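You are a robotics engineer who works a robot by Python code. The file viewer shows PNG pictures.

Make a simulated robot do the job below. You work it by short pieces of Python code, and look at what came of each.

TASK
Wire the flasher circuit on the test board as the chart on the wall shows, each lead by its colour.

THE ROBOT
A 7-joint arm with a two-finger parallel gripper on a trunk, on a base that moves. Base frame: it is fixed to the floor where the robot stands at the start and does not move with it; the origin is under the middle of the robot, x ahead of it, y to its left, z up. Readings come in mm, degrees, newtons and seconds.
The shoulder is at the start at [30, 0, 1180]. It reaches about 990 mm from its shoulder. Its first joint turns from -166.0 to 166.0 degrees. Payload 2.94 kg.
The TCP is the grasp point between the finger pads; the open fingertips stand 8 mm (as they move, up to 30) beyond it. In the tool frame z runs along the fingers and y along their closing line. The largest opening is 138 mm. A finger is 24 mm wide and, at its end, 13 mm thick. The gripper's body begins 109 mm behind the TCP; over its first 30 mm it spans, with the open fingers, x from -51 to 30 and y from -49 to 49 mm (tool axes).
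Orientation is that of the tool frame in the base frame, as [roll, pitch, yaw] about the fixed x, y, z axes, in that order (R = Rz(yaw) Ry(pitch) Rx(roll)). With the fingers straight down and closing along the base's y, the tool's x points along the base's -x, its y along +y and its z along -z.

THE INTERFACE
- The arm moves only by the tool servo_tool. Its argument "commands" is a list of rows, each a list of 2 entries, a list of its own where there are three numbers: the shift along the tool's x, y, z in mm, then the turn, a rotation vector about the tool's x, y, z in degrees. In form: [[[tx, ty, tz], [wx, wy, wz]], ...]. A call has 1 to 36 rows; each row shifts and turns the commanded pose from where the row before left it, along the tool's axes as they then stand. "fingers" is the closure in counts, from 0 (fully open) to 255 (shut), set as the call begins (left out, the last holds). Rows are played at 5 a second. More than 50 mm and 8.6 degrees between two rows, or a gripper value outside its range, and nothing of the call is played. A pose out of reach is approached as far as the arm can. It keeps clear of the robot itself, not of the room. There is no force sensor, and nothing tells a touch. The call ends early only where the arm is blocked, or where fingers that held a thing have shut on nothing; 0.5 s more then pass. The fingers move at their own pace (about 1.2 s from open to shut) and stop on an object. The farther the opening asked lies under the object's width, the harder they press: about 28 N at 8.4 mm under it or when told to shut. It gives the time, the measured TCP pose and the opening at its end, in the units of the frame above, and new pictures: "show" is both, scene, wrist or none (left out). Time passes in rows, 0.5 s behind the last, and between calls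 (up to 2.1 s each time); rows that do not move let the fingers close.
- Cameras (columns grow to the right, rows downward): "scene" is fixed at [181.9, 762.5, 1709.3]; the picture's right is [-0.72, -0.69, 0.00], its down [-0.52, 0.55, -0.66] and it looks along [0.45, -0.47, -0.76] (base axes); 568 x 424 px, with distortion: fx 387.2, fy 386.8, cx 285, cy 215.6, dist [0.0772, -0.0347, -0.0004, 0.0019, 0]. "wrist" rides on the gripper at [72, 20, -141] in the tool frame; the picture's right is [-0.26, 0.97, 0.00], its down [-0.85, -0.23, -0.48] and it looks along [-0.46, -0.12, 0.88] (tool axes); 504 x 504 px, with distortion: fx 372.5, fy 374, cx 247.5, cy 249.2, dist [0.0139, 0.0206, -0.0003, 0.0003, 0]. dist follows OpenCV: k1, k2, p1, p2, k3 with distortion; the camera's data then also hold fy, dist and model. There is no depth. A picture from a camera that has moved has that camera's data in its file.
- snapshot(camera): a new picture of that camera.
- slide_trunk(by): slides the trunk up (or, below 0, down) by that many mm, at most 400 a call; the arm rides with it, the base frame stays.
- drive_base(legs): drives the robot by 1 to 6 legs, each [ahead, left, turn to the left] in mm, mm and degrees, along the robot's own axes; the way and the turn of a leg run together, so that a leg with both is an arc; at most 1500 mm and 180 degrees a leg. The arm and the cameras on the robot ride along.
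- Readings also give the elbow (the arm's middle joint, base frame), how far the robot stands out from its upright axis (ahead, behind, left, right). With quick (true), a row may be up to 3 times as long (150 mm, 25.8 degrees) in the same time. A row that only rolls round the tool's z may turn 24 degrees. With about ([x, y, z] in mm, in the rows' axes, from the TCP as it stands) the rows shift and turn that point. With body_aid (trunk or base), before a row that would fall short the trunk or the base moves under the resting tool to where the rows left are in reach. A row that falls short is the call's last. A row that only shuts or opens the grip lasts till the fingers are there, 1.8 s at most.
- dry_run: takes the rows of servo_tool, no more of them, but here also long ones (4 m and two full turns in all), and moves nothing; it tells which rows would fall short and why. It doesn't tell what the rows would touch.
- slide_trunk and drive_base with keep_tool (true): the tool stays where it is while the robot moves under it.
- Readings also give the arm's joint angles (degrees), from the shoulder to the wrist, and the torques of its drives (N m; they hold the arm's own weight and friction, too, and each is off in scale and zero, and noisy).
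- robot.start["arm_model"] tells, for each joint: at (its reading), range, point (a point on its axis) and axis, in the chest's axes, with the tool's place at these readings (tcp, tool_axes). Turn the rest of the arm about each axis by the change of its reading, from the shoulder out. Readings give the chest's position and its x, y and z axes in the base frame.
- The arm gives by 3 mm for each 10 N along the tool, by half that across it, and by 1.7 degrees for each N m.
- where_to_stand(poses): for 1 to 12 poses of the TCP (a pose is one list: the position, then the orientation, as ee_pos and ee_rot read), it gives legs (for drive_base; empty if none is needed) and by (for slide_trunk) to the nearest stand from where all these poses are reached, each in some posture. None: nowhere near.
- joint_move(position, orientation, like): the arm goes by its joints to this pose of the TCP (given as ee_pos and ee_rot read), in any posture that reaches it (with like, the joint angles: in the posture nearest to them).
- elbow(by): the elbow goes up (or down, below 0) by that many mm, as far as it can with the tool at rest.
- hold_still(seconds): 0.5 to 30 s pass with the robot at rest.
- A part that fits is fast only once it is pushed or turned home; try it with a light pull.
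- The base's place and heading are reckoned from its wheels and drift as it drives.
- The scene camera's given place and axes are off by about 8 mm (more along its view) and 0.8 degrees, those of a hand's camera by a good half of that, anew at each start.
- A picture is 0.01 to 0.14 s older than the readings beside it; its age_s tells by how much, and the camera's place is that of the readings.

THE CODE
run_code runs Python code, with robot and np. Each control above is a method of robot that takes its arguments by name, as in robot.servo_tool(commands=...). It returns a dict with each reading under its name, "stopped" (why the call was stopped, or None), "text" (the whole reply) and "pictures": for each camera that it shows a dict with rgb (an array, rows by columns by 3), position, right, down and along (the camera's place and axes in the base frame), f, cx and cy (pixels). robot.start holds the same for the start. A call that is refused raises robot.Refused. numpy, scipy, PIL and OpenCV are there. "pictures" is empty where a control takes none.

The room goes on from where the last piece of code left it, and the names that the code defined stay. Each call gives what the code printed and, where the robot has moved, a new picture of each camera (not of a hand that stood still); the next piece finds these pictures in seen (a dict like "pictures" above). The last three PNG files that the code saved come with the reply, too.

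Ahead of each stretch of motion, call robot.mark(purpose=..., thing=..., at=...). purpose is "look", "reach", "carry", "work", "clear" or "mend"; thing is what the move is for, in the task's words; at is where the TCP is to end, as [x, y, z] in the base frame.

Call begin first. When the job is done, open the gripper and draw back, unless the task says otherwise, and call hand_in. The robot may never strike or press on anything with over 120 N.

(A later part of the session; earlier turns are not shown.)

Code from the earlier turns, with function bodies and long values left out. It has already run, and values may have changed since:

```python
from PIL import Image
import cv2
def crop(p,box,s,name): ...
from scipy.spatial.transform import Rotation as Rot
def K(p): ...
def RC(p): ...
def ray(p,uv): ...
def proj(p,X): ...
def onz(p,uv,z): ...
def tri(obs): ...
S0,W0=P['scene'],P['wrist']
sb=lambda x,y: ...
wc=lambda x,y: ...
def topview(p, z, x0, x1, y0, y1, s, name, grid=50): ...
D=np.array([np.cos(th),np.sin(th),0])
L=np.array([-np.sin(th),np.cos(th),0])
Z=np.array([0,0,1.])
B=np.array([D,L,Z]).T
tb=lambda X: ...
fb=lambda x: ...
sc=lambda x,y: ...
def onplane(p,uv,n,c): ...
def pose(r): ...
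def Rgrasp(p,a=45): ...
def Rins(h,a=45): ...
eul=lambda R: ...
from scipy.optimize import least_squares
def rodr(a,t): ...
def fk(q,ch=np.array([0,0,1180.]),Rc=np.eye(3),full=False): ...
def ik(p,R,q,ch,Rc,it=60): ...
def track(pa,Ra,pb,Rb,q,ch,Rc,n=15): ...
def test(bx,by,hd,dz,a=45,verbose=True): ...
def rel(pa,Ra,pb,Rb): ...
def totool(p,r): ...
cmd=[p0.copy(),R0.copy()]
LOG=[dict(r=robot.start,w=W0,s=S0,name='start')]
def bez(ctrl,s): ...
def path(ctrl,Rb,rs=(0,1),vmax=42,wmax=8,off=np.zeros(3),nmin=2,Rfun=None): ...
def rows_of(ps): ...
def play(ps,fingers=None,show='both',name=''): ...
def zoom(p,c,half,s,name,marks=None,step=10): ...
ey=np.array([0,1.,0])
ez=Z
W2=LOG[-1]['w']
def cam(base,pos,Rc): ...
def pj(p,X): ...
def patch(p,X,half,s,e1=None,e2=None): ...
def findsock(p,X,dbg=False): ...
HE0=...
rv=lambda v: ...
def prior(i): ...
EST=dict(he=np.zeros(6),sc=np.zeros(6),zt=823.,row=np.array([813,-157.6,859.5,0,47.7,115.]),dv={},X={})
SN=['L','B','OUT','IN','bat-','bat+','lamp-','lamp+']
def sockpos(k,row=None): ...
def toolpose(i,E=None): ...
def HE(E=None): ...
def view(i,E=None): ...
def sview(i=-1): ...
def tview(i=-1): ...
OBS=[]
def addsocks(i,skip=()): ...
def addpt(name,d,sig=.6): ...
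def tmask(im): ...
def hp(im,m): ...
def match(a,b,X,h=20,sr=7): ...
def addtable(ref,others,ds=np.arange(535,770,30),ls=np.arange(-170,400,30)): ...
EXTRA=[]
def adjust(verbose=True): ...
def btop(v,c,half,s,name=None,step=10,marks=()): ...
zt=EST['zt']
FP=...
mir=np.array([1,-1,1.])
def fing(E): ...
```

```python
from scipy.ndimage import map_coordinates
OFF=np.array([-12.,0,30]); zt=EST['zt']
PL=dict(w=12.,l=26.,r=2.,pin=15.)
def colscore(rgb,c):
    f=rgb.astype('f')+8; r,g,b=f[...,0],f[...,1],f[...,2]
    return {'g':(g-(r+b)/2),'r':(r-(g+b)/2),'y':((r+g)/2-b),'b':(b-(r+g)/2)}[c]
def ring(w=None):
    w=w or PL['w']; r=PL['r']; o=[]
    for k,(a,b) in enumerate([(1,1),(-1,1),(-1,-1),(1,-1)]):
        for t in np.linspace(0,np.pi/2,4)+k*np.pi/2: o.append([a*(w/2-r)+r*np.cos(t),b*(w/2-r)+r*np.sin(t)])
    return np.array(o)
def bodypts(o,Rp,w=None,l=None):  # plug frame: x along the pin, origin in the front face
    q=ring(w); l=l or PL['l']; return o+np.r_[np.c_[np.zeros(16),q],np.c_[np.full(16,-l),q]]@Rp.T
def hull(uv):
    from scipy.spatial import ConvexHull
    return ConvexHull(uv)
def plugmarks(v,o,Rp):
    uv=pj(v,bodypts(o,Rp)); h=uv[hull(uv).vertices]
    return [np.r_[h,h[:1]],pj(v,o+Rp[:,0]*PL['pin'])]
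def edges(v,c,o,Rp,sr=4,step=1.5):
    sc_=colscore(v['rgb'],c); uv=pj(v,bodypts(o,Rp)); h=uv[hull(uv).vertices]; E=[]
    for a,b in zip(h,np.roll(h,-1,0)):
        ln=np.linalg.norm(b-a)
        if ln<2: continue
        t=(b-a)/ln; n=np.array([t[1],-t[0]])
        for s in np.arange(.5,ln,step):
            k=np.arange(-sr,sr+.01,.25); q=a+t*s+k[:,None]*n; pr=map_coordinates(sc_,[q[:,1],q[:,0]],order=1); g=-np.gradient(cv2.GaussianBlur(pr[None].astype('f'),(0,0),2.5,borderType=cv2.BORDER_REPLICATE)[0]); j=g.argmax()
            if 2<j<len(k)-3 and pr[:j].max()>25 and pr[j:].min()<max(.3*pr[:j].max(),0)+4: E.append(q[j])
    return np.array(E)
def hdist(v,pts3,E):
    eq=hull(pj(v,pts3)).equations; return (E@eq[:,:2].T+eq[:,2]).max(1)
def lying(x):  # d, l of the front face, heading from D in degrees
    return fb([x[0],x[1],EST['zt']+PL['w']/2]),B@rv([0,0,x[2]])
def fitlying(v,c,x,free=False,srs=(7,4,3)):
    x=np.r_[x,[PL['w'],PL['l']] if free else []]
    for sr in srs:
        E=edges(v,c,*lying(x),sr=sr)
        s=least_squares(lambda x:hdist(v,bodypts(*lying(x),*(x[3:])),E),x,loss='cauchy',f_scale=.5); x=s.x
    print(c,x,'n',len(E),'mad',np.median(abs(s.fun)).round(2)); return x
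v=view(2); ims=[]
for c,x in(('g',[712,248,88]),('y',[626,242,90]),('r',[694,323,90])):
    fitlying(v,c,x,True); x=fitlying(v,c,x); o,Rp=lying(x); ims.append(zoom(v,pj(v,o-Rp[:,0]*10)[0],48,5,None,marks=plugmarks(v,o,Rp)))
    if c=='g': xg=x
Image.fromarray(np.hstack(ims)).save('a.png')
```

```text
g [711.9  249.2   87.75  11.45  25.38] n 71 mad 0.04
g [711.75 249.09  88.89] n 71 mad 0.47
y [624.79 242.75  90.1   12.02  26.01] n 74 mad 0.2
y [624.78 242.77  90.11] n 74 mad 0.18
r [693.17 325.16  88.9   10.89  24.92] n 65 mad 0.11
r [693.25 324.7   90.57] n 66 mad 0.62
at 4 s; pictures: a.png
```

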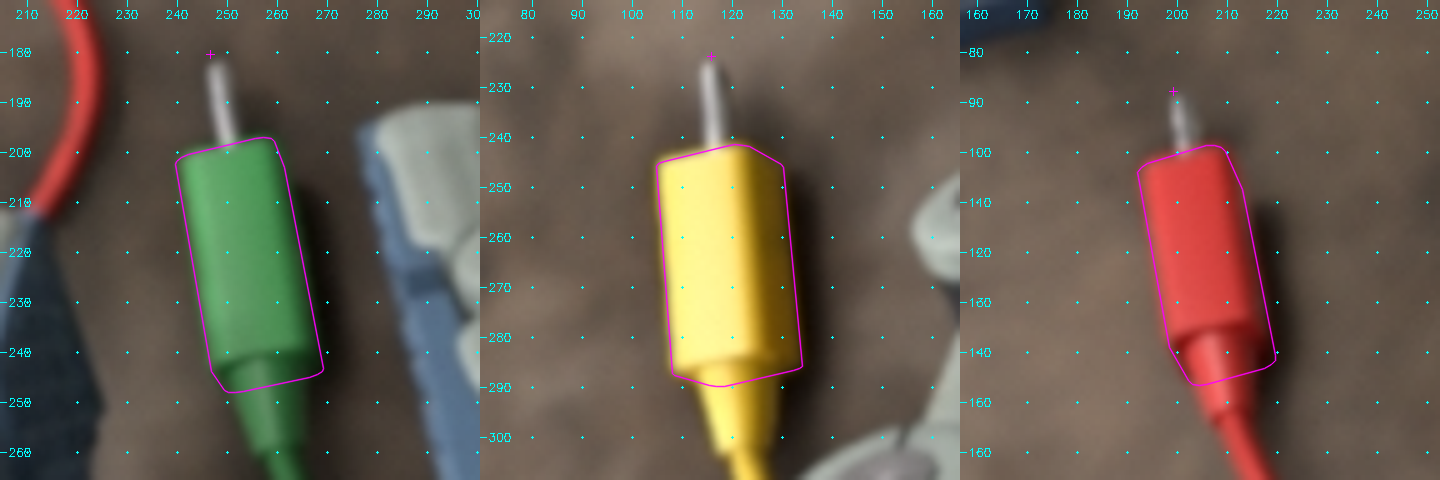

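```python
PL['pin']=14.
def fitlying(v,c,x,srs=(7,4,3),name=None):
    x=np.r_[x[:3],0]
    for sr in srs:
        E=edges(v,c,*lying(x),sr=sr)
        s=least_squares(lambda x:np.r_[hdist(v,bodypts(*lying(x)),E)+x[3],(x[3]-.3)*2],x,loss='cauchy',f_scale=.4); x=s.x
    print(c,x,'n',len(E),'mad',np.median(abs(s.fun)).round(2))
    if name:
        o,Rp=lying(x); zoom(v,pj(v,o-Rp[:,0]*10)[0],70,6,name,marks=plugmarks(v,o,Rp))
    return x
def grasp_pose(x,a=45,back=19.5,h=1.8):
    o,Rp=lying(x); R=Rgrasp(Rp[:,0],a); g=o-Rp[:,0]*back; g[2]=EST['zt']+h; return g-R@OFF,R
xg=fitlying(view(2),'g',xg)
pg,Rg=grasp_pose(xg)
robot.mark(purpose='reach',thing='green lead, left plug',at=[float(x) for x in pg])
r=play(path([pg+Z*10,pg],Rg,vmax=12),show='wrist',name='gL down')
x2=fitlying(view(-1),'g',xg,name='a.png')
print(r['joint torques'],LOG[-2]['r']['joint torques'])
```

```text
g [711.9  249.52  87.84   0.54] n 72 mad 0.04
gL down 4 rows; stopped None | bench tcp [710.92 216.65 850.8 ] err [ 0.22 -0.67 -0.95] rot err [ 0.2  -0.08  0.13] width 32.1 q [-21.1, 81.6, -4.0, 40.4, 55.5, 66.1, 67.9] chest [-0.6, 0.7, 1180.2]
g [712.81 249.3   87.     0.72] n 79 mad 0.05
[-1.04, -24.42, 0.34, -6.65, 1.13, 0.3, -0.04] [-0.41, -24.91, 0.49, -7.02, 1.25, 0.35, -0.03]
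at 5 s; pictures: scene, wrist, a.png
```

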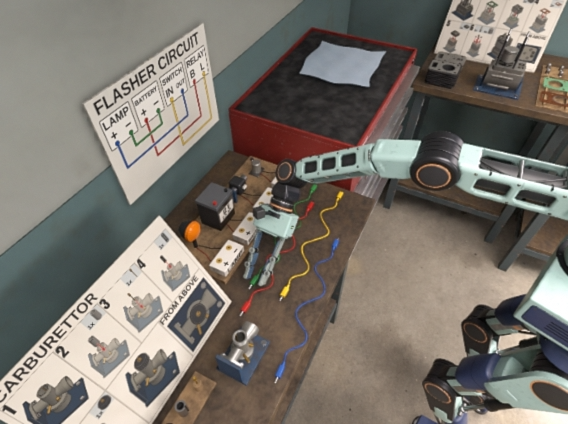

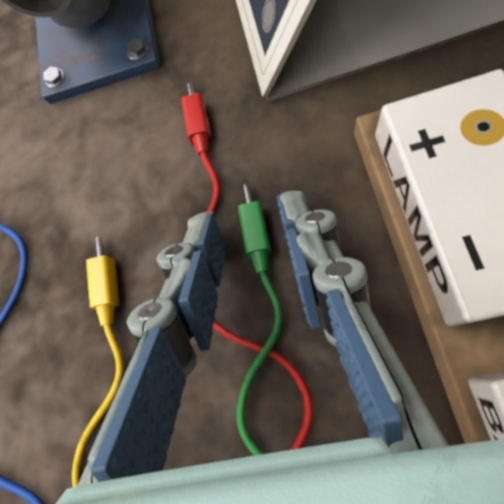

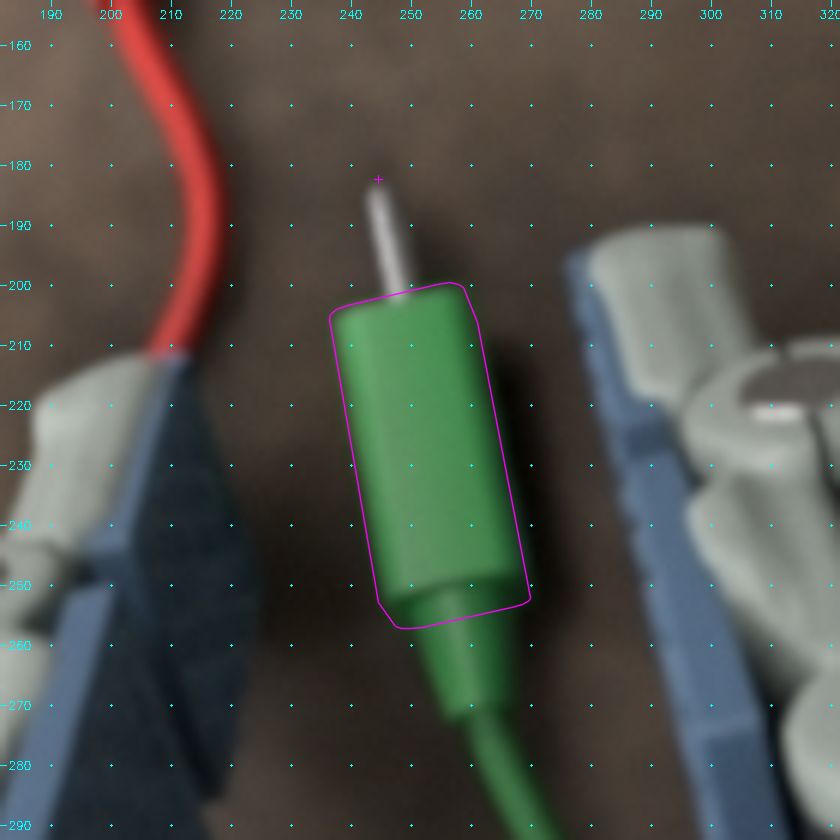

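```python
addsocks(3); addtable(3,[2,1,'S']); adjust()
p,R=toolpose(3); print('corner over bench',(p+R@OFF)[2]-EST['zt'])
here=lambda:(cmd[0].copy(),cmd[1].copy())
r=play([here()],fingers=255,show='wrist',name='gL shut')
x2=fitlying(view(-1),'g',xg,name='a.png'); print(r['joint torques'])
```

```text
view 3 ['lamp+']
table matches 3 {2: 28, 1: 25, 'S': 20}
 view 0 n 18 rms/sig 0.37 [ 0.13  0.32 -0.01  0.03 -0.09  0.05]
 view 1 n 57 rms/sig 0.39 [-0.62  0.1   0.61  0.04  0.03 -0.05]
 view 2 n 36 rms/sig 0.3 [ 0.9  -0.28 -0.98 -0.04  0.02 -0.05]
 view 3 n 1 rms/sig 0.26 [-0.38 -0.16  0.32  0.05  0.03  0.08]
 view S n 88 rms/sig 0.3 
he [ 5.32 -0.4  -2.72  0.16 -0.3  -0.19] +- [0.41 0.31 0.68 0.1  0.1  0.1 ] sc [-5.23  3.77 12.3   0.27  0.12  0.12]
zt 819.83 0.83 row [ 814.34 -154.92  859.18    0.04   47.92  115.65] [1.11 0.86 0.92 0.15 0.18 0.25]
corner over bench 2.091103576837213
gL shut 1 rows; stopped None | bench tcp [711.01 216.62 850.7 ] err [ 0.32 -0.7  -1.05] rot err [ 0.19 -0.15  0.06] width 11.6 q [-21.1, 81.6, -4.0, 40.5, 55.5, 66.1, 67.9] chest [-0.6, 0.7, 1180.2]
g [711.37 250.64  83.78   2.  ] n 30 mad 0.06
[-0.81, -24.28, 0.31, -7.24, 1.1, 0.46, -0.03]
at 6 s; pictures: scene, wrist, a.png
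```

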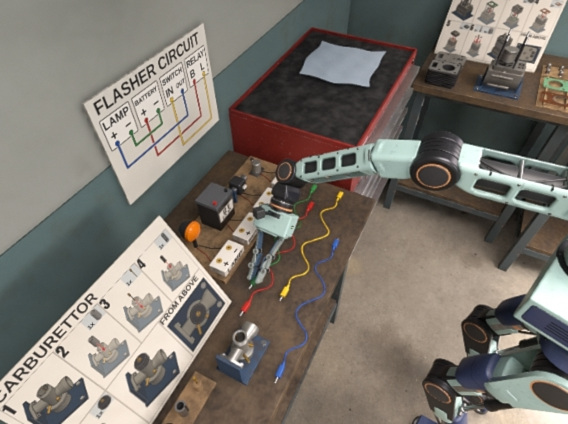

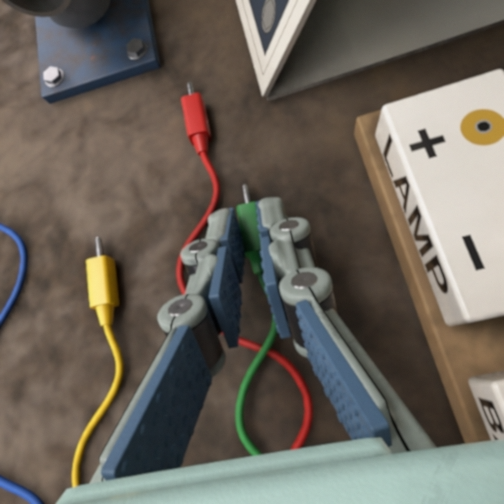

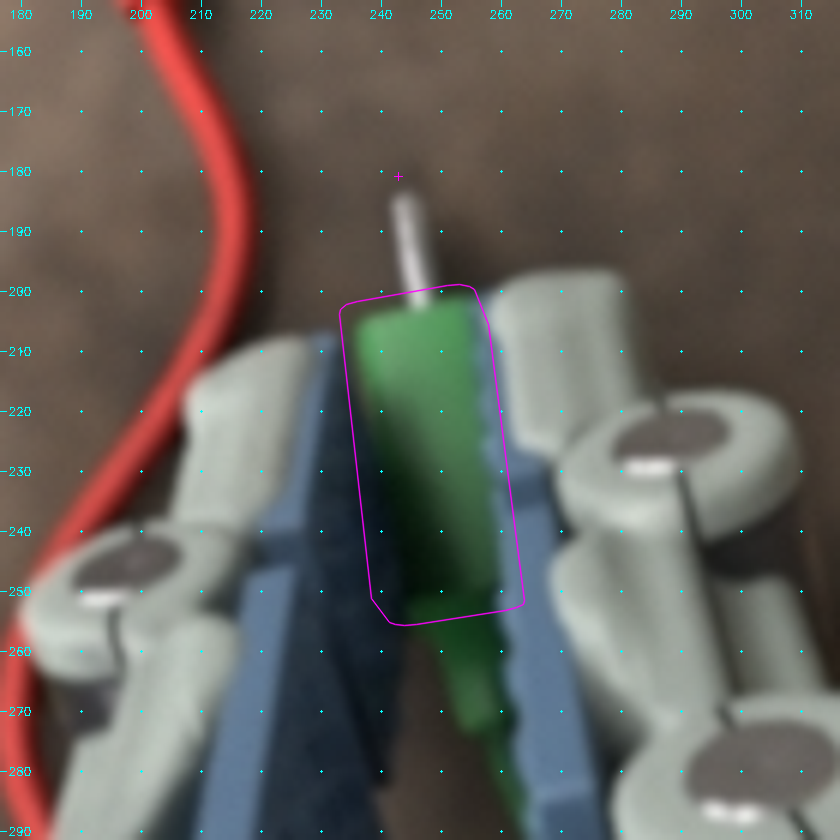

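```python
def inhand(i,x):
    o,Rp=lying(x); p,R=toolpose(i); o=R.T@(o-p); a=R.T@Rp[:,0]; print('face in tool',o,'axis',a); o[1]=0; a[1]=0; return o,a/np.linalg.norm(a)
x3=fitlying(view(3),'g',xg); HO,HA=inhand(3,x3); TIP=HO+HA*PL['pin']; print('tip',TIP,pj(tview(),TIP))
g3=lambda xs,ys,zs:np.array([[x,y,z] for x in xs for y in ys for z in zs],float)
def hand(w=12):
    return dict(tips=g3([-12,0,12],[-w/2-13,-w/2,w/2,w/2+13],[30,15,0]),fing=np.r_[g3([-14,14],[-w/2-22,0,w/2+22],[-8,-25,-45]),g3([-14,14],[-47,0,47],[-75,-100])],
      body=g3([-51,-10,30],[-52,-25,0,25,52],[-109,-140,-180]),cam=g3([60,100],[0,42],[-135,-180]),wrist=g3([-50,0,50],[-50,0,50],[-220,-272,-320]))
def boxes():
    zt=EST['zt']
    b=dict(bench=([512,-200,0],[1060,900,zt]),blocks=([775,-185,zt],[835,270,EST['row'][2]]),battery=([865,45,zt],[970,150,945]),lamp=([870,175,zt],[950,250,935]),switch=([865,-70,zt],[950,40,900]),relay=([880,-160,zt],[950,-110,900]),chest=([585,-900,0],[1100,-225,985]),carb=([595,355,zt],[685,470,925]))
    for k in range(6): b['chart%d'%k]=([732+k*25,310,zt],[1000,900,zt+(k+1)*45])
    for k in DONE: s=tb(sockpos(k)); b['plug '+k]=(s-[7,7,0],s+[7,7,40])
    return b
DONE=[]
def clear(ps,w=12,lim=25):
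    out={}; H=hand(w); full=[]; a=here()
    for b in ps:
        full+=[((a[0]+b[0])/2,Rot.from_matrix([a[1],b[1]]).mean().as_matrix()),b]; a=b
    for n,(p,R) in enumerate(full):
        for hn,q in H.items():
            Q=tb(p+q@R.T)
            for bn,(lo,hi) in boxes().items():
                d=np.linalg.norm(np.maximum(0,np.maximum(np.array(lo)-Q,Q-np.array(hi))),axis=1).min()
                if d<out.get((hn,bn),(lim,))[0]: out[(hn,bn)]=(round(float(d),1),(n+1)/2)
    print('near:',out,'of',len(ps))
def Rput(ax,h=D):
    Mt=np.array([ax,ey,np.cross(ax,ey)]).T; y=np.cross(Z,h); Mw=np.array([-Z,y,np.cross(-Z,y)]).T
    return Mw@Mt.T
Ri=Rput(HA); print(tb(Ri.T))
t0=cmd[0]+cmd[1]@TIP; s=sockpos('lamp-')
ps=path([t0+Z*75,s+Z*60-D*40,s+Z*12],Ri,rs=(.08,.97),off=TIP)
clear(ps,lim=40); print(robot.dry_run(commands=rows_of(ps))['text'])
for p,R in ps: print(tb(p+R@TIP),tb(R[:,2]))
```

```text
g [712.3  249.58  87.05   0.66] n 79 mad 0.14
face in tool [ 4.79  0.75 41.34] axis [0.71 0.02 0.71]
tip [14.67  0.   51.27] [[242.85 182.93]]
[[-0.71  0.   -0.71]
 [-0.    1.    0.  ]
 [ 0.71  0.   -0.71]]
near: {('tips', 'bench'): (11.2, 0.5), ('fing', 'bench'): (36.7, 0.5), ('fing', 'blocks'): (36.0, 1.0), ('tips', 'blocks'): (29.0, 17.0)} of 17
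every row is in reach
[713.74 262.44 843.75] [ 0.03  0.7  -0.71]
[715.99 259.94 854.46] [ 0.03  0.65 -0.76]
[719.24 256.42 864.02] [ 0.04  0.58 -0.81]
[723.39 252.04 872.4 ] [ 0.06  0.52 -0.85]
[728.34 246.97 879.61] [ 0.09  0.46 -0.88]
[734.   241.37 885.63] [ 0.12  0.4  -0.91]
[740.27 235.4  890.45] [ 0.16  0.33 -0.93]
[747.06 229.24 894.06] [ 0.21  0.27 -0.94]
[754.26 223.05 896.45] [ 0.26  0.22 -0.94]
[761.79 216.98 897.6 ] [ 0.32  0.17 -0.93]
[769.54 211.21 897.51] [ 0.38  0.12 -0.92]
[777.42 205.9  896.16] [ 0.44  0.08 -0.89]
[785.33 201.22 893.55] [ 0.5   0.05 -0.86]
[793.18 197.32 889.67] [ 0.57  0.02 -0.82]
[800.86 194.38 884.49] [ 0.63  0.01 -0.78]
[808.28 192.57 878.02] [ 0.69  0.   -0.73]
[814.57 192.02 871.18] [ 0.71 -0.   -0.71]
at 6 s; pictures: scene, wrist
```

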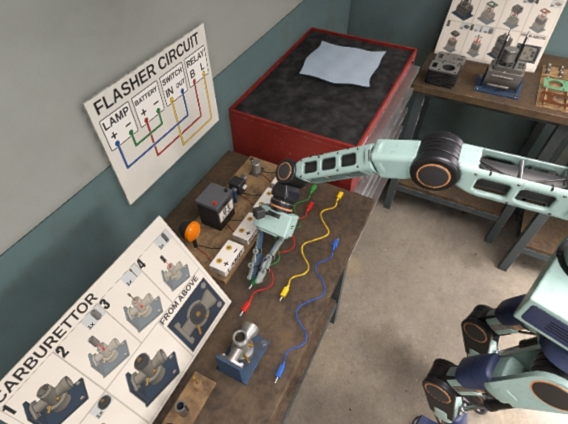

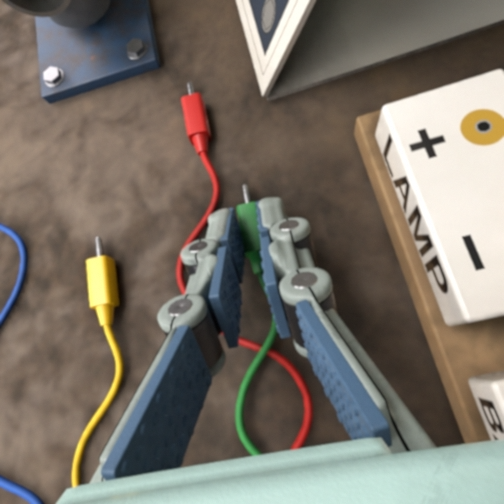

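```python
robot.mark(purpose='carry',thing='green plug to LAMP -',at=[float(x) for x in ps[-1][0]])
r=play(ps,name='gL over lamp-')
v=view(-1); p,R=toolpose(-1)
zoom(v,(243,185),70,6,'a.png',marks=[pj(v,s),pj(v,p+R@TIP)])
vs=sview(); zoom(vs,pj(vs,s)[0],50,8,'b.png',marks=[pj(vs,s),pj(vs,p+R@TIP)])
```

```text
gL over lamp- 17 rows; stopped None | bench tcp [786.7  192.28 920.8 ] err [-2.11  0.25  2.93] rot err [ 0.07 -0.15 -0.29] width 11.6 q [-51.4, 62.5, -25.3, 75.1, 15.8, 4.2, 15.4] chest [-0.6, 0.7, 1180.6]
at 10 s; pictures: scene, wrist, a.png, b.png
```

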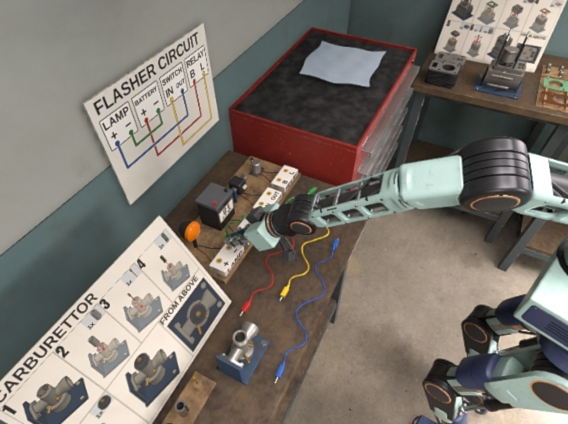

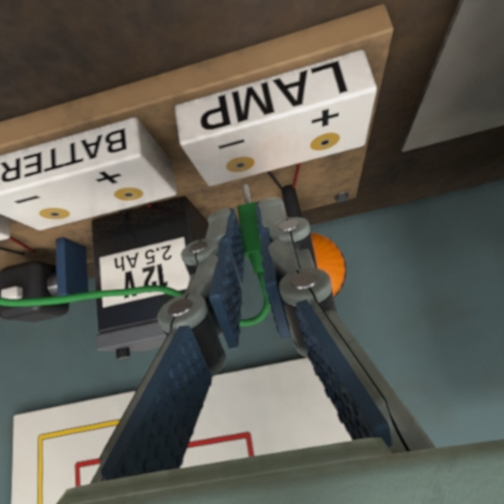

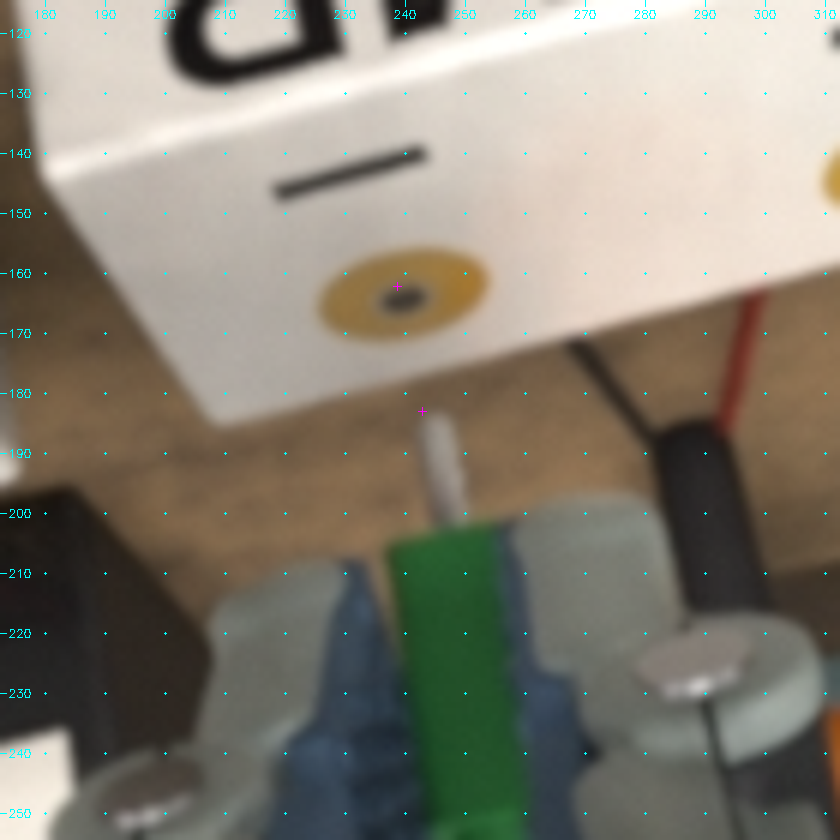

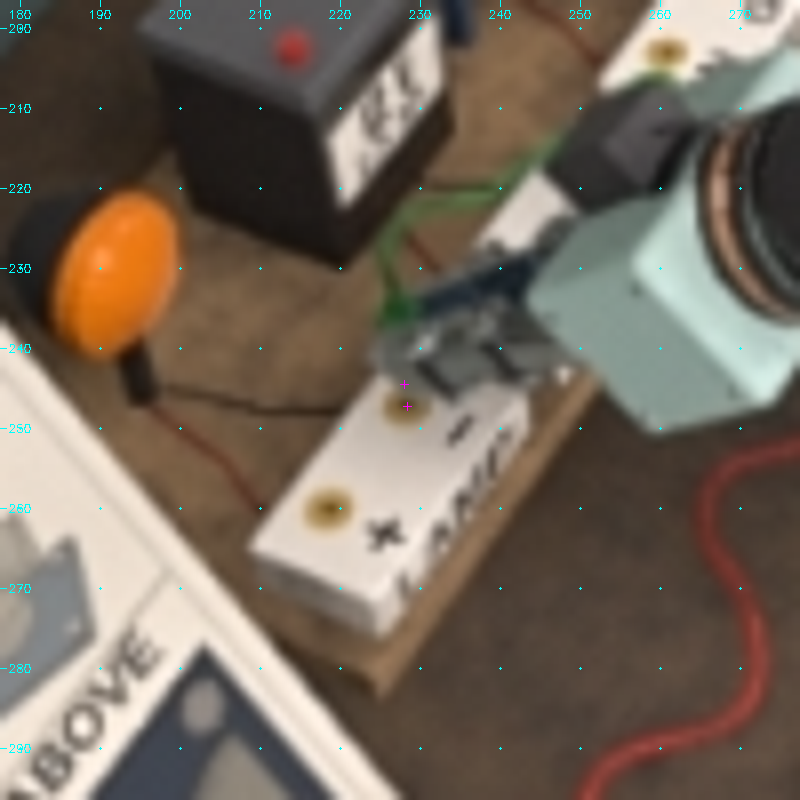

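```python
def findsock(p,X,dbg=False):
    X=np.array(X,float); uv=pj(p,X)[0]
    if (X-p['position'])@p['along']<50 or not(5<uv[0]<p['rgb'].shape[1]-5 and 5<uv[1]<p['rgb'].shape[0]-5): return None
    im,g=patch(p,X,12,4); f=im.astype(float); yel=((f[...,0]-f[...,2])/(f[...,0]+10)>.4)&(f[...,0]>80)&(f[...,1]>.6*f[...,0])&(np.hypot(*np.meshgrid(g,g))<12)
    if yel.sum()<800: return None
    ii,jj=np.nonzero(yel); X=X-D*g[ii].mean()-L*g[jj].mean()
    for it in range(4):
        an=np.linspace(0,2*np.pi,72,endpoint=False); rr=np.arange(4.5,11.5,.1)
        Q=X+(np.cos(an)[:,None,None]*D+np.sin(an)[:,None,None]*L)*rr[None,:,None]
        uv=pj(p,Q.reshape(-1,3)).astype('f'); pr=cv2.remap(p['rgb'].astype('f'),uv[:,0].reshape(72,-1),uv[:,1].reshape(72,-1),cv2.INTER_LINEAR)
        E=[]
        for a,v in zip(an,pr):
            b=v[:,2]; j0=np.argmin(b[:25]); j1=45+np.argmax(b[45:]); lo,hi=b[j0],b[j1]
            if hi-lo<40 or v[j1,2]<.8*v[j1,0] or v[j1,0]<v[j1,2]-8 or v[j0,0]-v[j0,2]<40 or v[j0,1]<.6*v[j0,0]: continue
            j=j0+np.argmax(b[j0:]>(lo+hi)/2); r_=rr[j]-.1*(b[j]-(lo+hi)/2)/(b[j]-b[j-1]+1e-9); E.append([r_*np.cos(a),r_*np.sin(a)])
        if len(E)<(15 if it<2 else 38): return None
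        E=np.array(E); s=least_squares(lambda x:np.r_[np.linalg.norm(E-x[:2],axis=1)-x[2],x[2]-7.9],[0,0,8.],loss='cauchy',f_scale=.2); X=X+D*s.x[0]+L*s.x[1]
    if dbg: print('  n',len(E),'r',round(s.x[2],2),'mad',round(np.median(abs(s.fun)),3))
    if np.median(abs(s.fun))>.35 or not 7<s.x[2]<9: return None
    return pj(p,X)[0]
addsocks(5); adjust()
p,R=toolpose(5); print('true-cmd',tb(p-cmd[0]),'true-meas',tb(p-pose(r)[0]))
for i in(1,2,3,5):
    e=LOG[i]; p,R=toolpose(i); pm,Rm=pose(e['r']); pc=e['w']['position']-Rm@HE0[0]; pf=fk(e['r']['joint angles'],e['r']['chest position'])[0]
    print(i,'fit',tb(p-e['cmd'][0]),'meas',tb(pm-e['cmd'][0]),'cam',tb(pc-e['cmd'][0]),'fk',tb(pf-e['cmd'][0]))
v=view(5)
Image.fromarray(np.vstack([np.hstack([zoom(v,pj(v,sockpos(k))[0],22,12,None,marks=[pj(v,sockpos(k))]) for k in kk]) for kk in(('lamp-','lamp+'),('bat-','bat+'))])).save('a.png')
zoom(v,(246,195),22,16,'b.png',step=5)
```

```text
view 5 ['bat-', 'bat+', 'lamp-', 'lamp+']
 view 0 n 18 rms/sig 0.34 [ 0.41  0.16 -0.03  0.03 -0.11  0.05]
 view 1 n 57 rms/sig 0.39 [-0.39  0.27  0.65  0.04  0.03 -0.05]
 view 2 n 36 rms/sig 0.32 [ 1.14 -0.05 -1.03 -0.04  0.02 -0.06]
 view 3 n 1 rms/sig 0.24 [-0.16  0.06  0.23  0.05  0.02  0.08]
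 view 5 n 4 rms/sig 0.22 [-0.96 -0.46  0.11 -0.04  0.02 -0.03]
 view S n 88 rms/sig 0.3 
he [ 5.59 -0.25 -3.55  0.21 -0.3  -0.22] +- [0.37 0.28 0.52 0.08 0.09 0.08] sc [-5.98  3.6  13.77  0.27  0.11  0.18]
zt 820.28 0.62 row [ 815.31 -155.45  859.54   -0.03   47.97  115.8 ] [0.89 0.76 0.61 0.12 0.13 0.23]
true-cmd [-2.11 -0.03  1.57] true-meas [ 0.   -0.29 -1.36]
1 fit [-0.6   0.73  1.19] meas [-0.62  0.7   1.09] cam [-2.15 -0.37 -0.03] fk [-1.38  1.67  1.21]
2 fit [ 1.01 -0.83 -1.73] meas [-0.12 -0.89 -1.38] cam [ 2.13 -1.91 -1.29] fk [ 0.74 -0.85 -2.19]
3 fit [-0.03 -0.23 -0.25] meas [ 0.22 -0.67 -0.95] cam [-0.04 -1.69 -0.22] fk [-0.06  0.16 -0.23]
5 fit [-2.11 -0.03  1.57] meas [-2.11  0.25  2.93] cam [-2.39 -1.33  1.41] fk [-1.93 -0.63  1.62]
at 10 s; pictures: a.png, b.png
```

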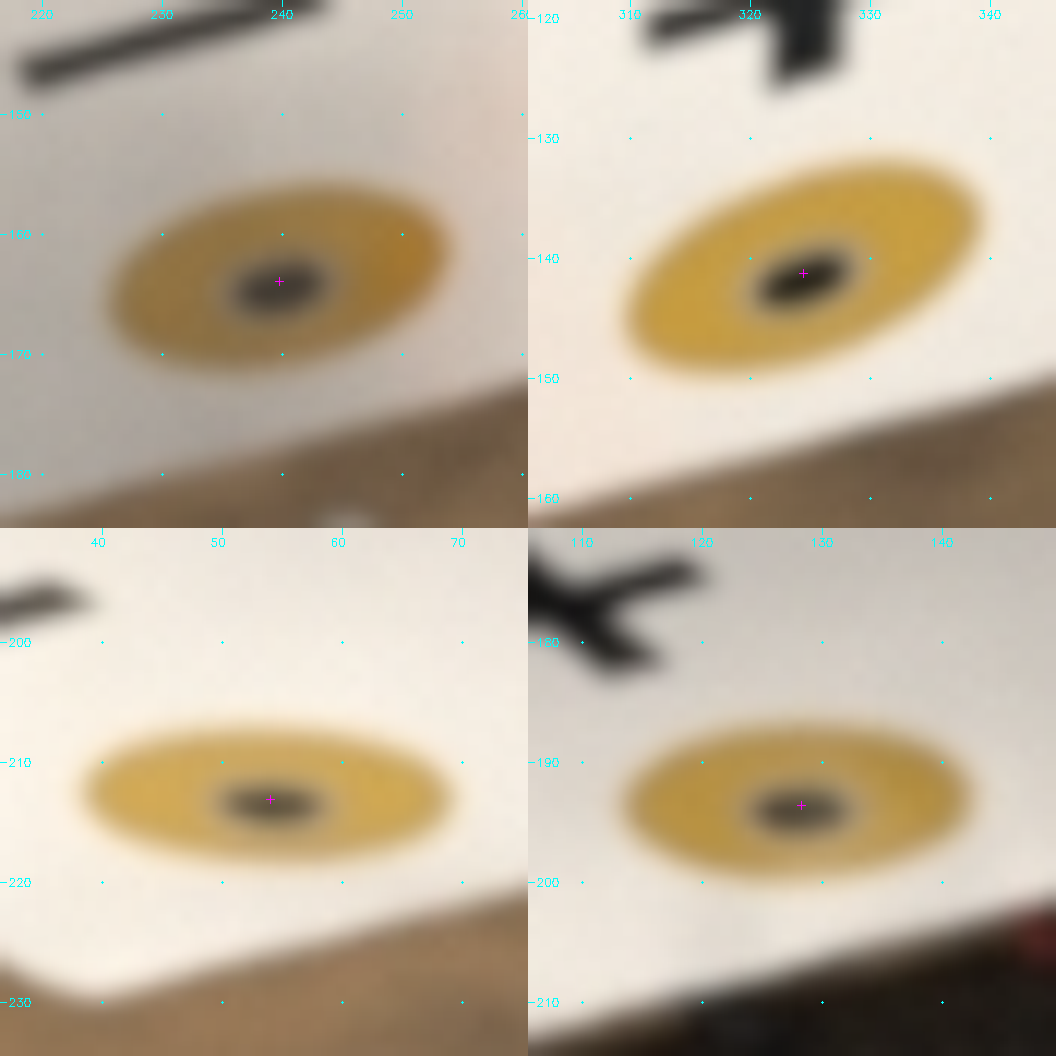

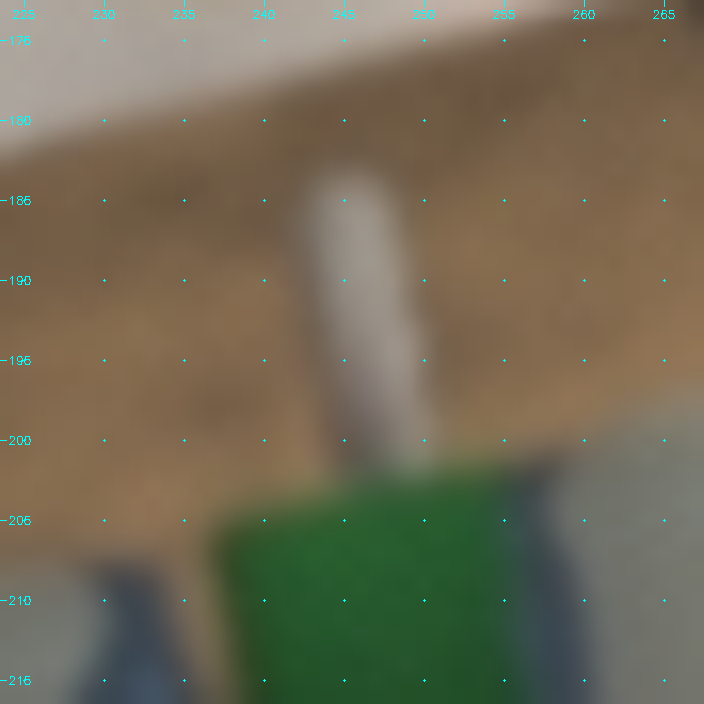

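```python
PRI={}
def prior(i):
    if i not in PRI:
        e=LOG[i]; p,R=pose(e['r']); pf,Rf=fk(e['r']['joint angles'],e['r']['chest position'])
        PRI[i]=((p+pf)/2,Rot.from_matrix([R,Rf]).mean().as_matrix())
    return PRI[i]
adjust()
x3=fitlying(view(3),'g',xg); HO,HA=inhand(3,x3); TIP=HO+HA*PL['pin']
def snaptip(TIP,uv):
    o,d=ray(tview(),uv); return o+d*((TIP-o)@d)
TIP=snaptip(TIP,(244.7,182.8)); print(TIP)
def offset(k,i=-1):
    p,R=toolpose(i); e=tb(p+R@TIP-sockpos(k)); print('tip - hole (d,l,z)',e,'axis',tb(R@HA)); return e
e=offset('lamp-')
def quickfit(i=-1,skip=()):
    i=i%len(LOG); addsocks(i,skip); ob=[o for o in OBS if o[0]==i and o[1] in SN]
    if not ob: return
    X=np.array([sockpos(o[1]) for o in ob]); U=np.array([o[2] for o in ob])
    def f(x):
        EST['dv'][i]=x; return np.r_[((pj(view(i),X)-U)/.2).ravel(),x/[.6,.6,.6,.1,.1,.1]]
    s=least_squares(f,np.zeros(6),loss='soft_l1',f_scale=2); EST['dv'][i]=s.x; print('dv',tb(s.x[:3]),s.x[3:],'res px',(s.fun[:-6]*.2).round(2))
tg=cmd[0]+fb([-e[0],-e[1],3-e[2]])
r=play(path([tg+Z*4,tg],cmd[1],vmax=6),show='wrist',name='gL at lamp-')
quickfit(); e=offset('lamp-'); v=view(-1); p,R=toolpose(-1)
zoom(v,(243,185),40,10,'a.png',marks=[pj(v,sockpos('lamp-')),pj(v,p+R@TIP)]); print(r['joint torques'])
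```

```text
view 0 n 18 rms/sig 0.33 [ 0.26 -0.01 -0.22 -0.02 -0.06  0.02]
 view 1 n 57 rms/sig 0.38 [ 0.22 -0.3   0.06  0.01 -0.   -0.02]
 view 2 n 36 rms/sig 0.29 [ 0.48  0.27  0.02  0.    0.01 -0.02]
 view 3 n 1 rms/sig 0.24 [-0.28  0.03  0.35 -0.01  0.04 -0.04]
 view 5 n 4 rms/sig 0.17 [-0.65 -0.01 -0.29 -0.06  0.01  0.01]
 view S n 88 rms/sig 0.3 
he [ 5.71 -0.26 -3.32  0.2  -0.34 -0.2 ] +- [0.37 0.28 0.52 0.08 0.09 0.08] sc [-6.19  4.08 13.08  0.28  0.06  0.1 ]
zt 820.31 0.62 row [ 814.34 -155.17  859.87    0.06   47.9   115.71] [0.89 0.76 0.61 0.12 0.13 0.23]
g [712.45 249.62  87.06   0.64] n 79 mad 0.13
face in tool [ 5.    0.76 40.82] axis [0.7  0.02 0.71]
[14.69  1.   50.8 ]
tip - hole (d,l,z) [-3.03  0.94 13.65] axis [ 0. -0. -1.]
gL at lamp- 3 rows; stopped None | bench tcp [792.18 190.71 906.3 ] err [ 0.34 -0.37 -0.93] rot err [ 0.07 -0.05 -0.39] width 11.6 q [-50.8, 64.4, -25.0, 73.3, 16.0, 4.1, 15.6] chest [-0.6, 0.7, 1180.6]
view 6 ['bat-', 'bat+', 'lamp-', 'lamp+']
dv [-0.86  0.15  0.61] [-0.06 -0.01  0.02] res px [-0.01  0.06 -0.03  0.04 -0.08 -0.06  0.12 -0.02]
tip - hole (d,l,z) [1.61 0.2  1.01] axis [ 0.  0. -1.]
[-1.18, -22.91, -5.17, -6.39, 0.08, -1.29, 0.03]
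at 11 s; pictures: scene, wrist, a.png
```

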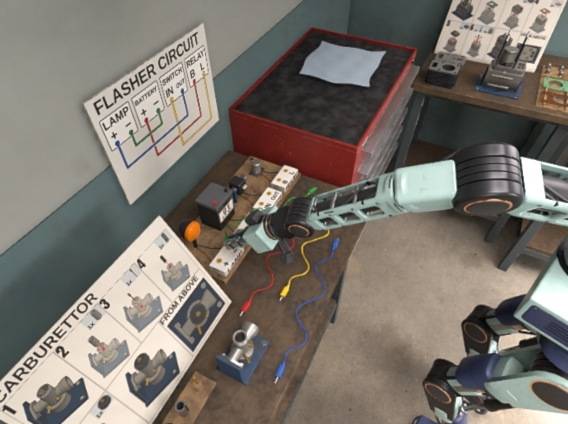

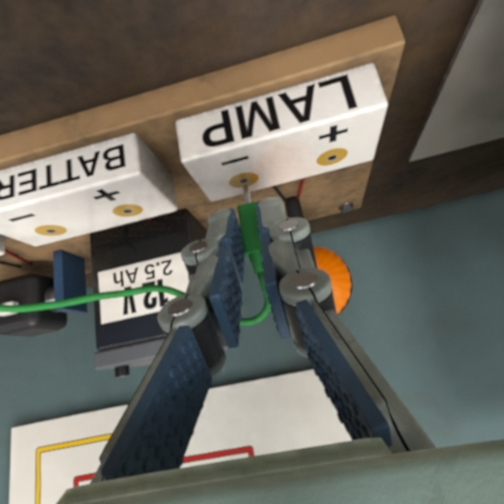

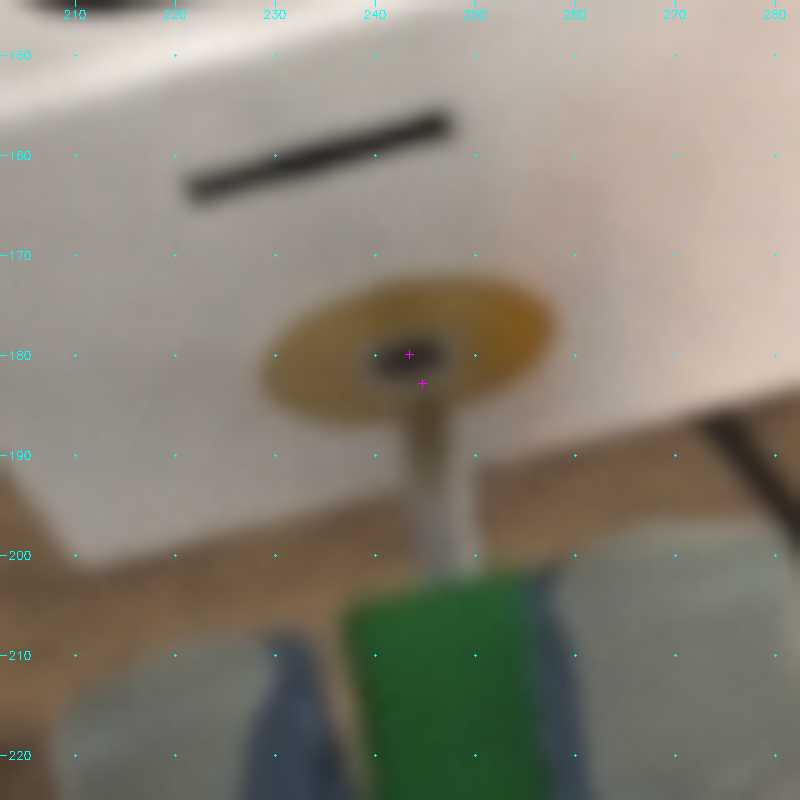

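```python
def steps(ds):
    return [(cmd[0]+fb(d),cmd[1].copy()) for d in ds]
def look(k,name='a.png',skip=None):
    quickfit(skip=DONE if skip is None else list(DONE)+list(skip)); e=offset(k); v=view(-1); p,R=toolpose(-1)
    zoom(v,pj(v,p+R@TIP)[0]+[0,15],50,8,name,marks=[pj(v,sockpos(k)),pj(v,p+R@TIP)]); print('true-cmd',tb(p+R@TIP-cmd[0]-cmd[1]@TIP),'torques',LOG[-1]['r']['joint torques']); return e
def force(i,j):
    a,b=LOG[i]['r'],LOG[j]['r']; p,R,js,ax=fk(a['joint angles'],a['chest position'],full=True); J=np.cross(ax,(p+R@TIP-js)/1000)
    w=1/np.array([.4,.5,.3,.3,.1,.1,.05]); F=-np.linalg.lstsq(J*w[:,None],(np.array(a['joint torques'])-b['joint torques'])*w,rcond=None)[0]; print('force on tool (d,l,z)',tb(F)); return tb(F)
robot.mark(purpose='work',thing='press green plug into LAMP -',at=[float(x) for x in cmd[0]-Z*15])
r=play(steps([(-1.4,-.2,0),(-1.5,-.2,-1.5),(-1.5,-.2,-4),(-1.5,-.2,-6)]),show='wrist',name='gL start in')
e=look('lamp-',skip=['lamp-']); force(-1,6)
```

```text
gL start in 4 rows; stopped None | bench tcp [790.58 190.26 902.8 ] err [ 0.24 -0.62  1.57] rot err [ 0.07 -0.15 -0.39] width 11.6 q [-51.0, 64.7, -25.1, 73.6, 16.1, 3.4, 15.7] chest [-0.7, 0.6, 1180.6]
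view 7 ['bat-', 'bat+', 'lamp+']
dv [-1.52  0.31 -0.29] [-0.04  0.01  0.01] res px [ 0.02  0.03 -0.1   0.    0.07 -0.06]
tip - hole (d,l,z) [-0.29  0.17 -3.27] axis [ 0.  0. -1.]
true-cmd [-1.36  0.26  1.76] torques [-1.9, -21.85, -4.62, -6.18, 0.13, -1.17, 0.02]
force on tool (d,l,z) [-0.65 -0.79  1.63]
at 12 s; pictures: scene, wrist, a.png
```

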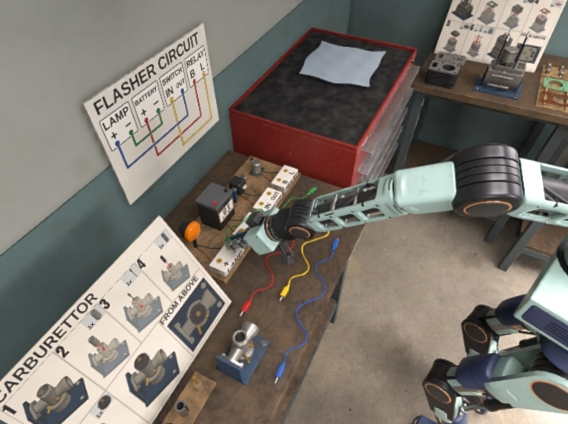

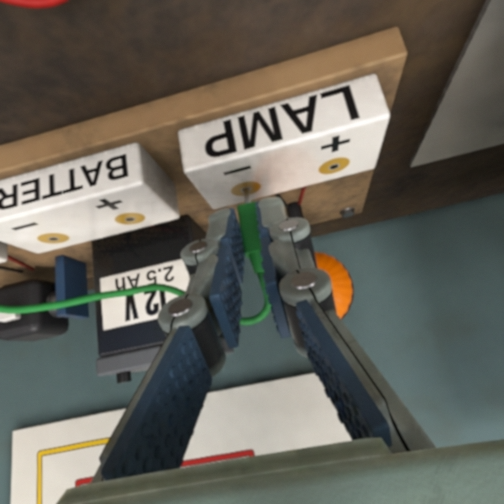

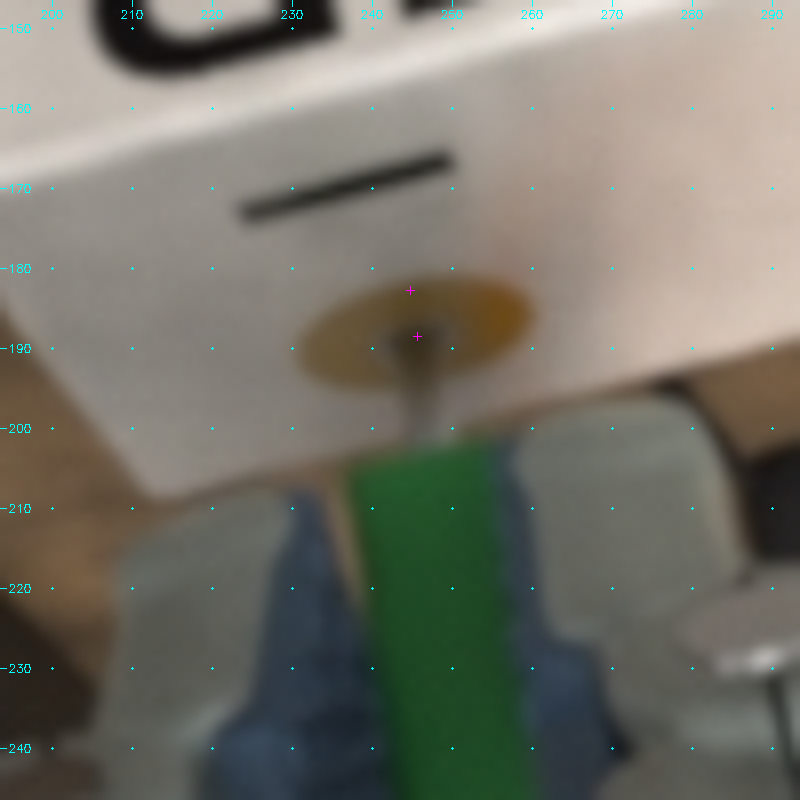

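```python
r=play(steps([(0,0,-3),(0,0,-6.5),(0,0,-10),(0,0,-12.5)]),show='wrist',name='gL press')
e=look('lamp-',skip=['lamp-']); force(-1,6)
```

```text
gL press 4 rows; stopped None | bench tcp [789.57 190.36 895.6 ] err [-0.78 -0.52  6.87] rot err [ 0.21 -0.75 -0.25] width 11.6 q [-50.9, 65.6, -24.9, 73.6, 16.3, 2.1, 15.9] chest [-0.1, 0.3, 1179.6]
view 8 ['bat-', 'bat+', 'lamp+']
dv [-1.52  0.63  1.51] [-0.07 -0.02  0.01] res px [-0.    0.06 -0.1   0.05  0.12 -0.06]
tip - hole (d,l,z) [-0.1   0.3  -9.47] axis [ 0.01  0.   -1.  ]
true-cmd [-1.17  0.39  8.05] torques [-0.92, -17.35, -2.89, -3.37, 0.14, 0.2, 0.02]
force on tool (d,l,z) [-0.7  -0.36  7.93]
at 13 s; pictures: scene, wrist, a.png
```

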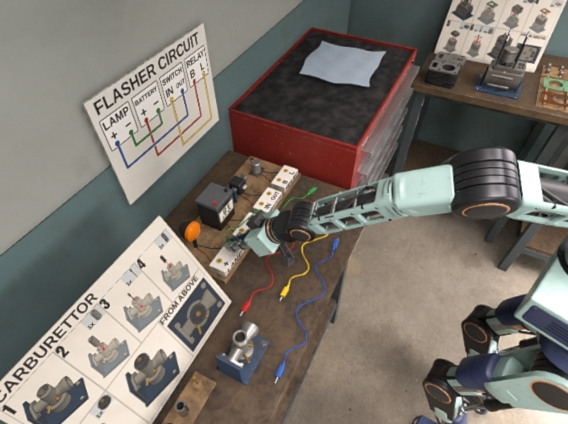

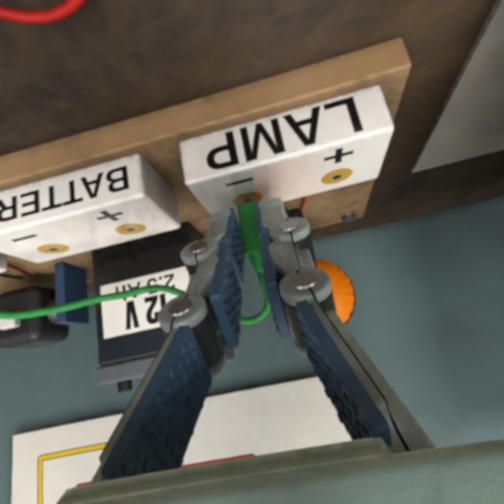

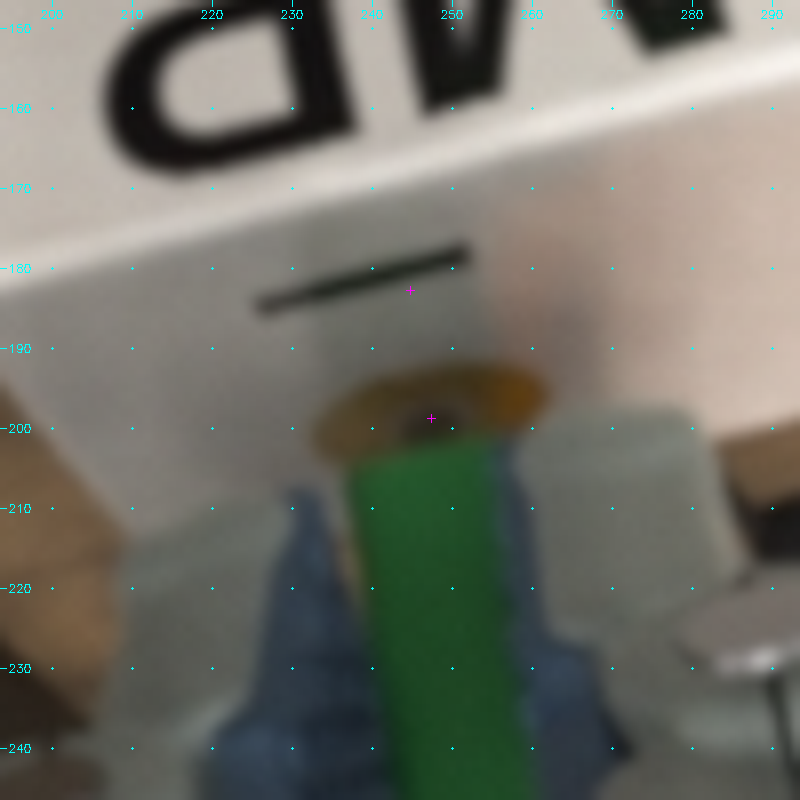

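```python
r=play(steps([(0,0,-3),(0,0,-6),(0,0,-9)]),show='wrist',name='gL press2')
e=look('lamp-',skip=['lamp-']); force(-1,6)
```

```text
gL press2 3 rows; stopped None | bench tcp [790.65 190.13 890.5 ] err [ 0.31 -0.75 10.77] rot err [ 0.14 -1.05 -0.42] width 11.6 q [-51.0, 66.5, -25.1, 73.1, 16.5, 1.5, 16.2] chest [-2.7, -2.0, 1180.6]
view 9 ['bat-', 'bat+', 'lamp+']
dv [-0.98  1.61  1.09] [-0.06 -0.02  0.05] res px [ 0.06  0.03 -0.14  0.09  0.14 -0.09]
tip - hole (d,l,z) [  0.44   0.73 -14.47] axis [ 0.02  0.   -1.  ]
true-cmd [-0.63  0.81 12.06] torques [-0.03, -12.34, -1.54, -2.35, 0.0, 0.75, -0.07]
force on tool (d,l,z) [-6.61 -1.03 16.8 ]
at 14 s; pictures: scene, wrist, a.png
```

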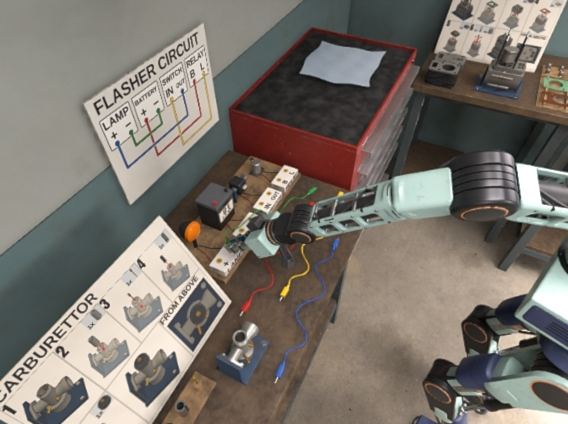

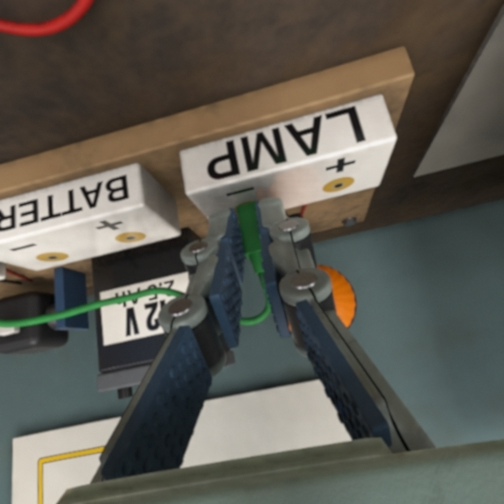

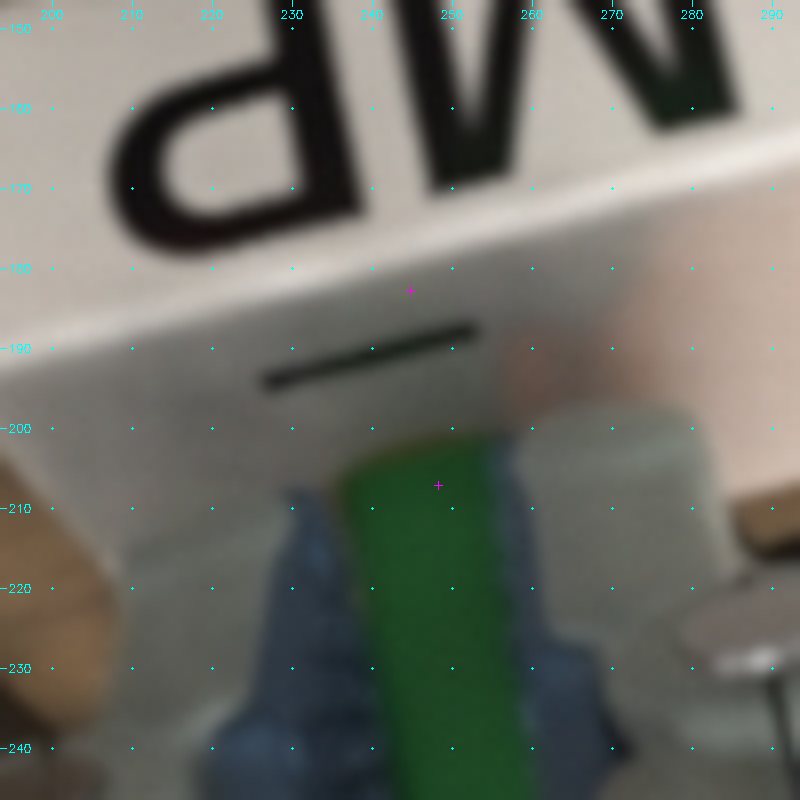

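```python
robot.mark(purpose='work',thing='light pull on green plug in LAMP -',at=[float(x) for x in cmd[0]+Z*15])
r=play(steps([(0,0,6),(0,0,12),(0,0,15)]),show='wrist',name='gL pull')
e=look('lamp-',skip=['lamp-']); force(-1,6)
```

```text
gL pull 3 rows; stopped None | bench tcp [791.74 190.64 890.8 ] err [ 1.4  -0.25 -3.93] rot err [ 0.07  0.05 -0.29] width 11.6 q [-50.7, 65.8, -24.8, 73.1, 16.2, 2.9, 15.8] chest [-0.0, 0.6, 1180.1]
view 10 ['bat-', 'bat+', 'lamp+']
dv [-1.57  1.2  -0.04] [-0.03  0.    0.03] res px [ 0.03 -0.01 -0.1   0.07  0.1  -0.08]
tip - hole (d,l,z) [  0.39   0.83 -14.5 ] axis [ 0.  0. -1.]
true-cmd [-0.68  0.92 -2.98] torques [-0.29, -26.02, -5.33, -6.85, -0.05, -1.38, -0.1]
force on tool (d,l,z) [ 3.79  1.   -5.01]
at 15 s; pictures: scene, wrist, a.png
```

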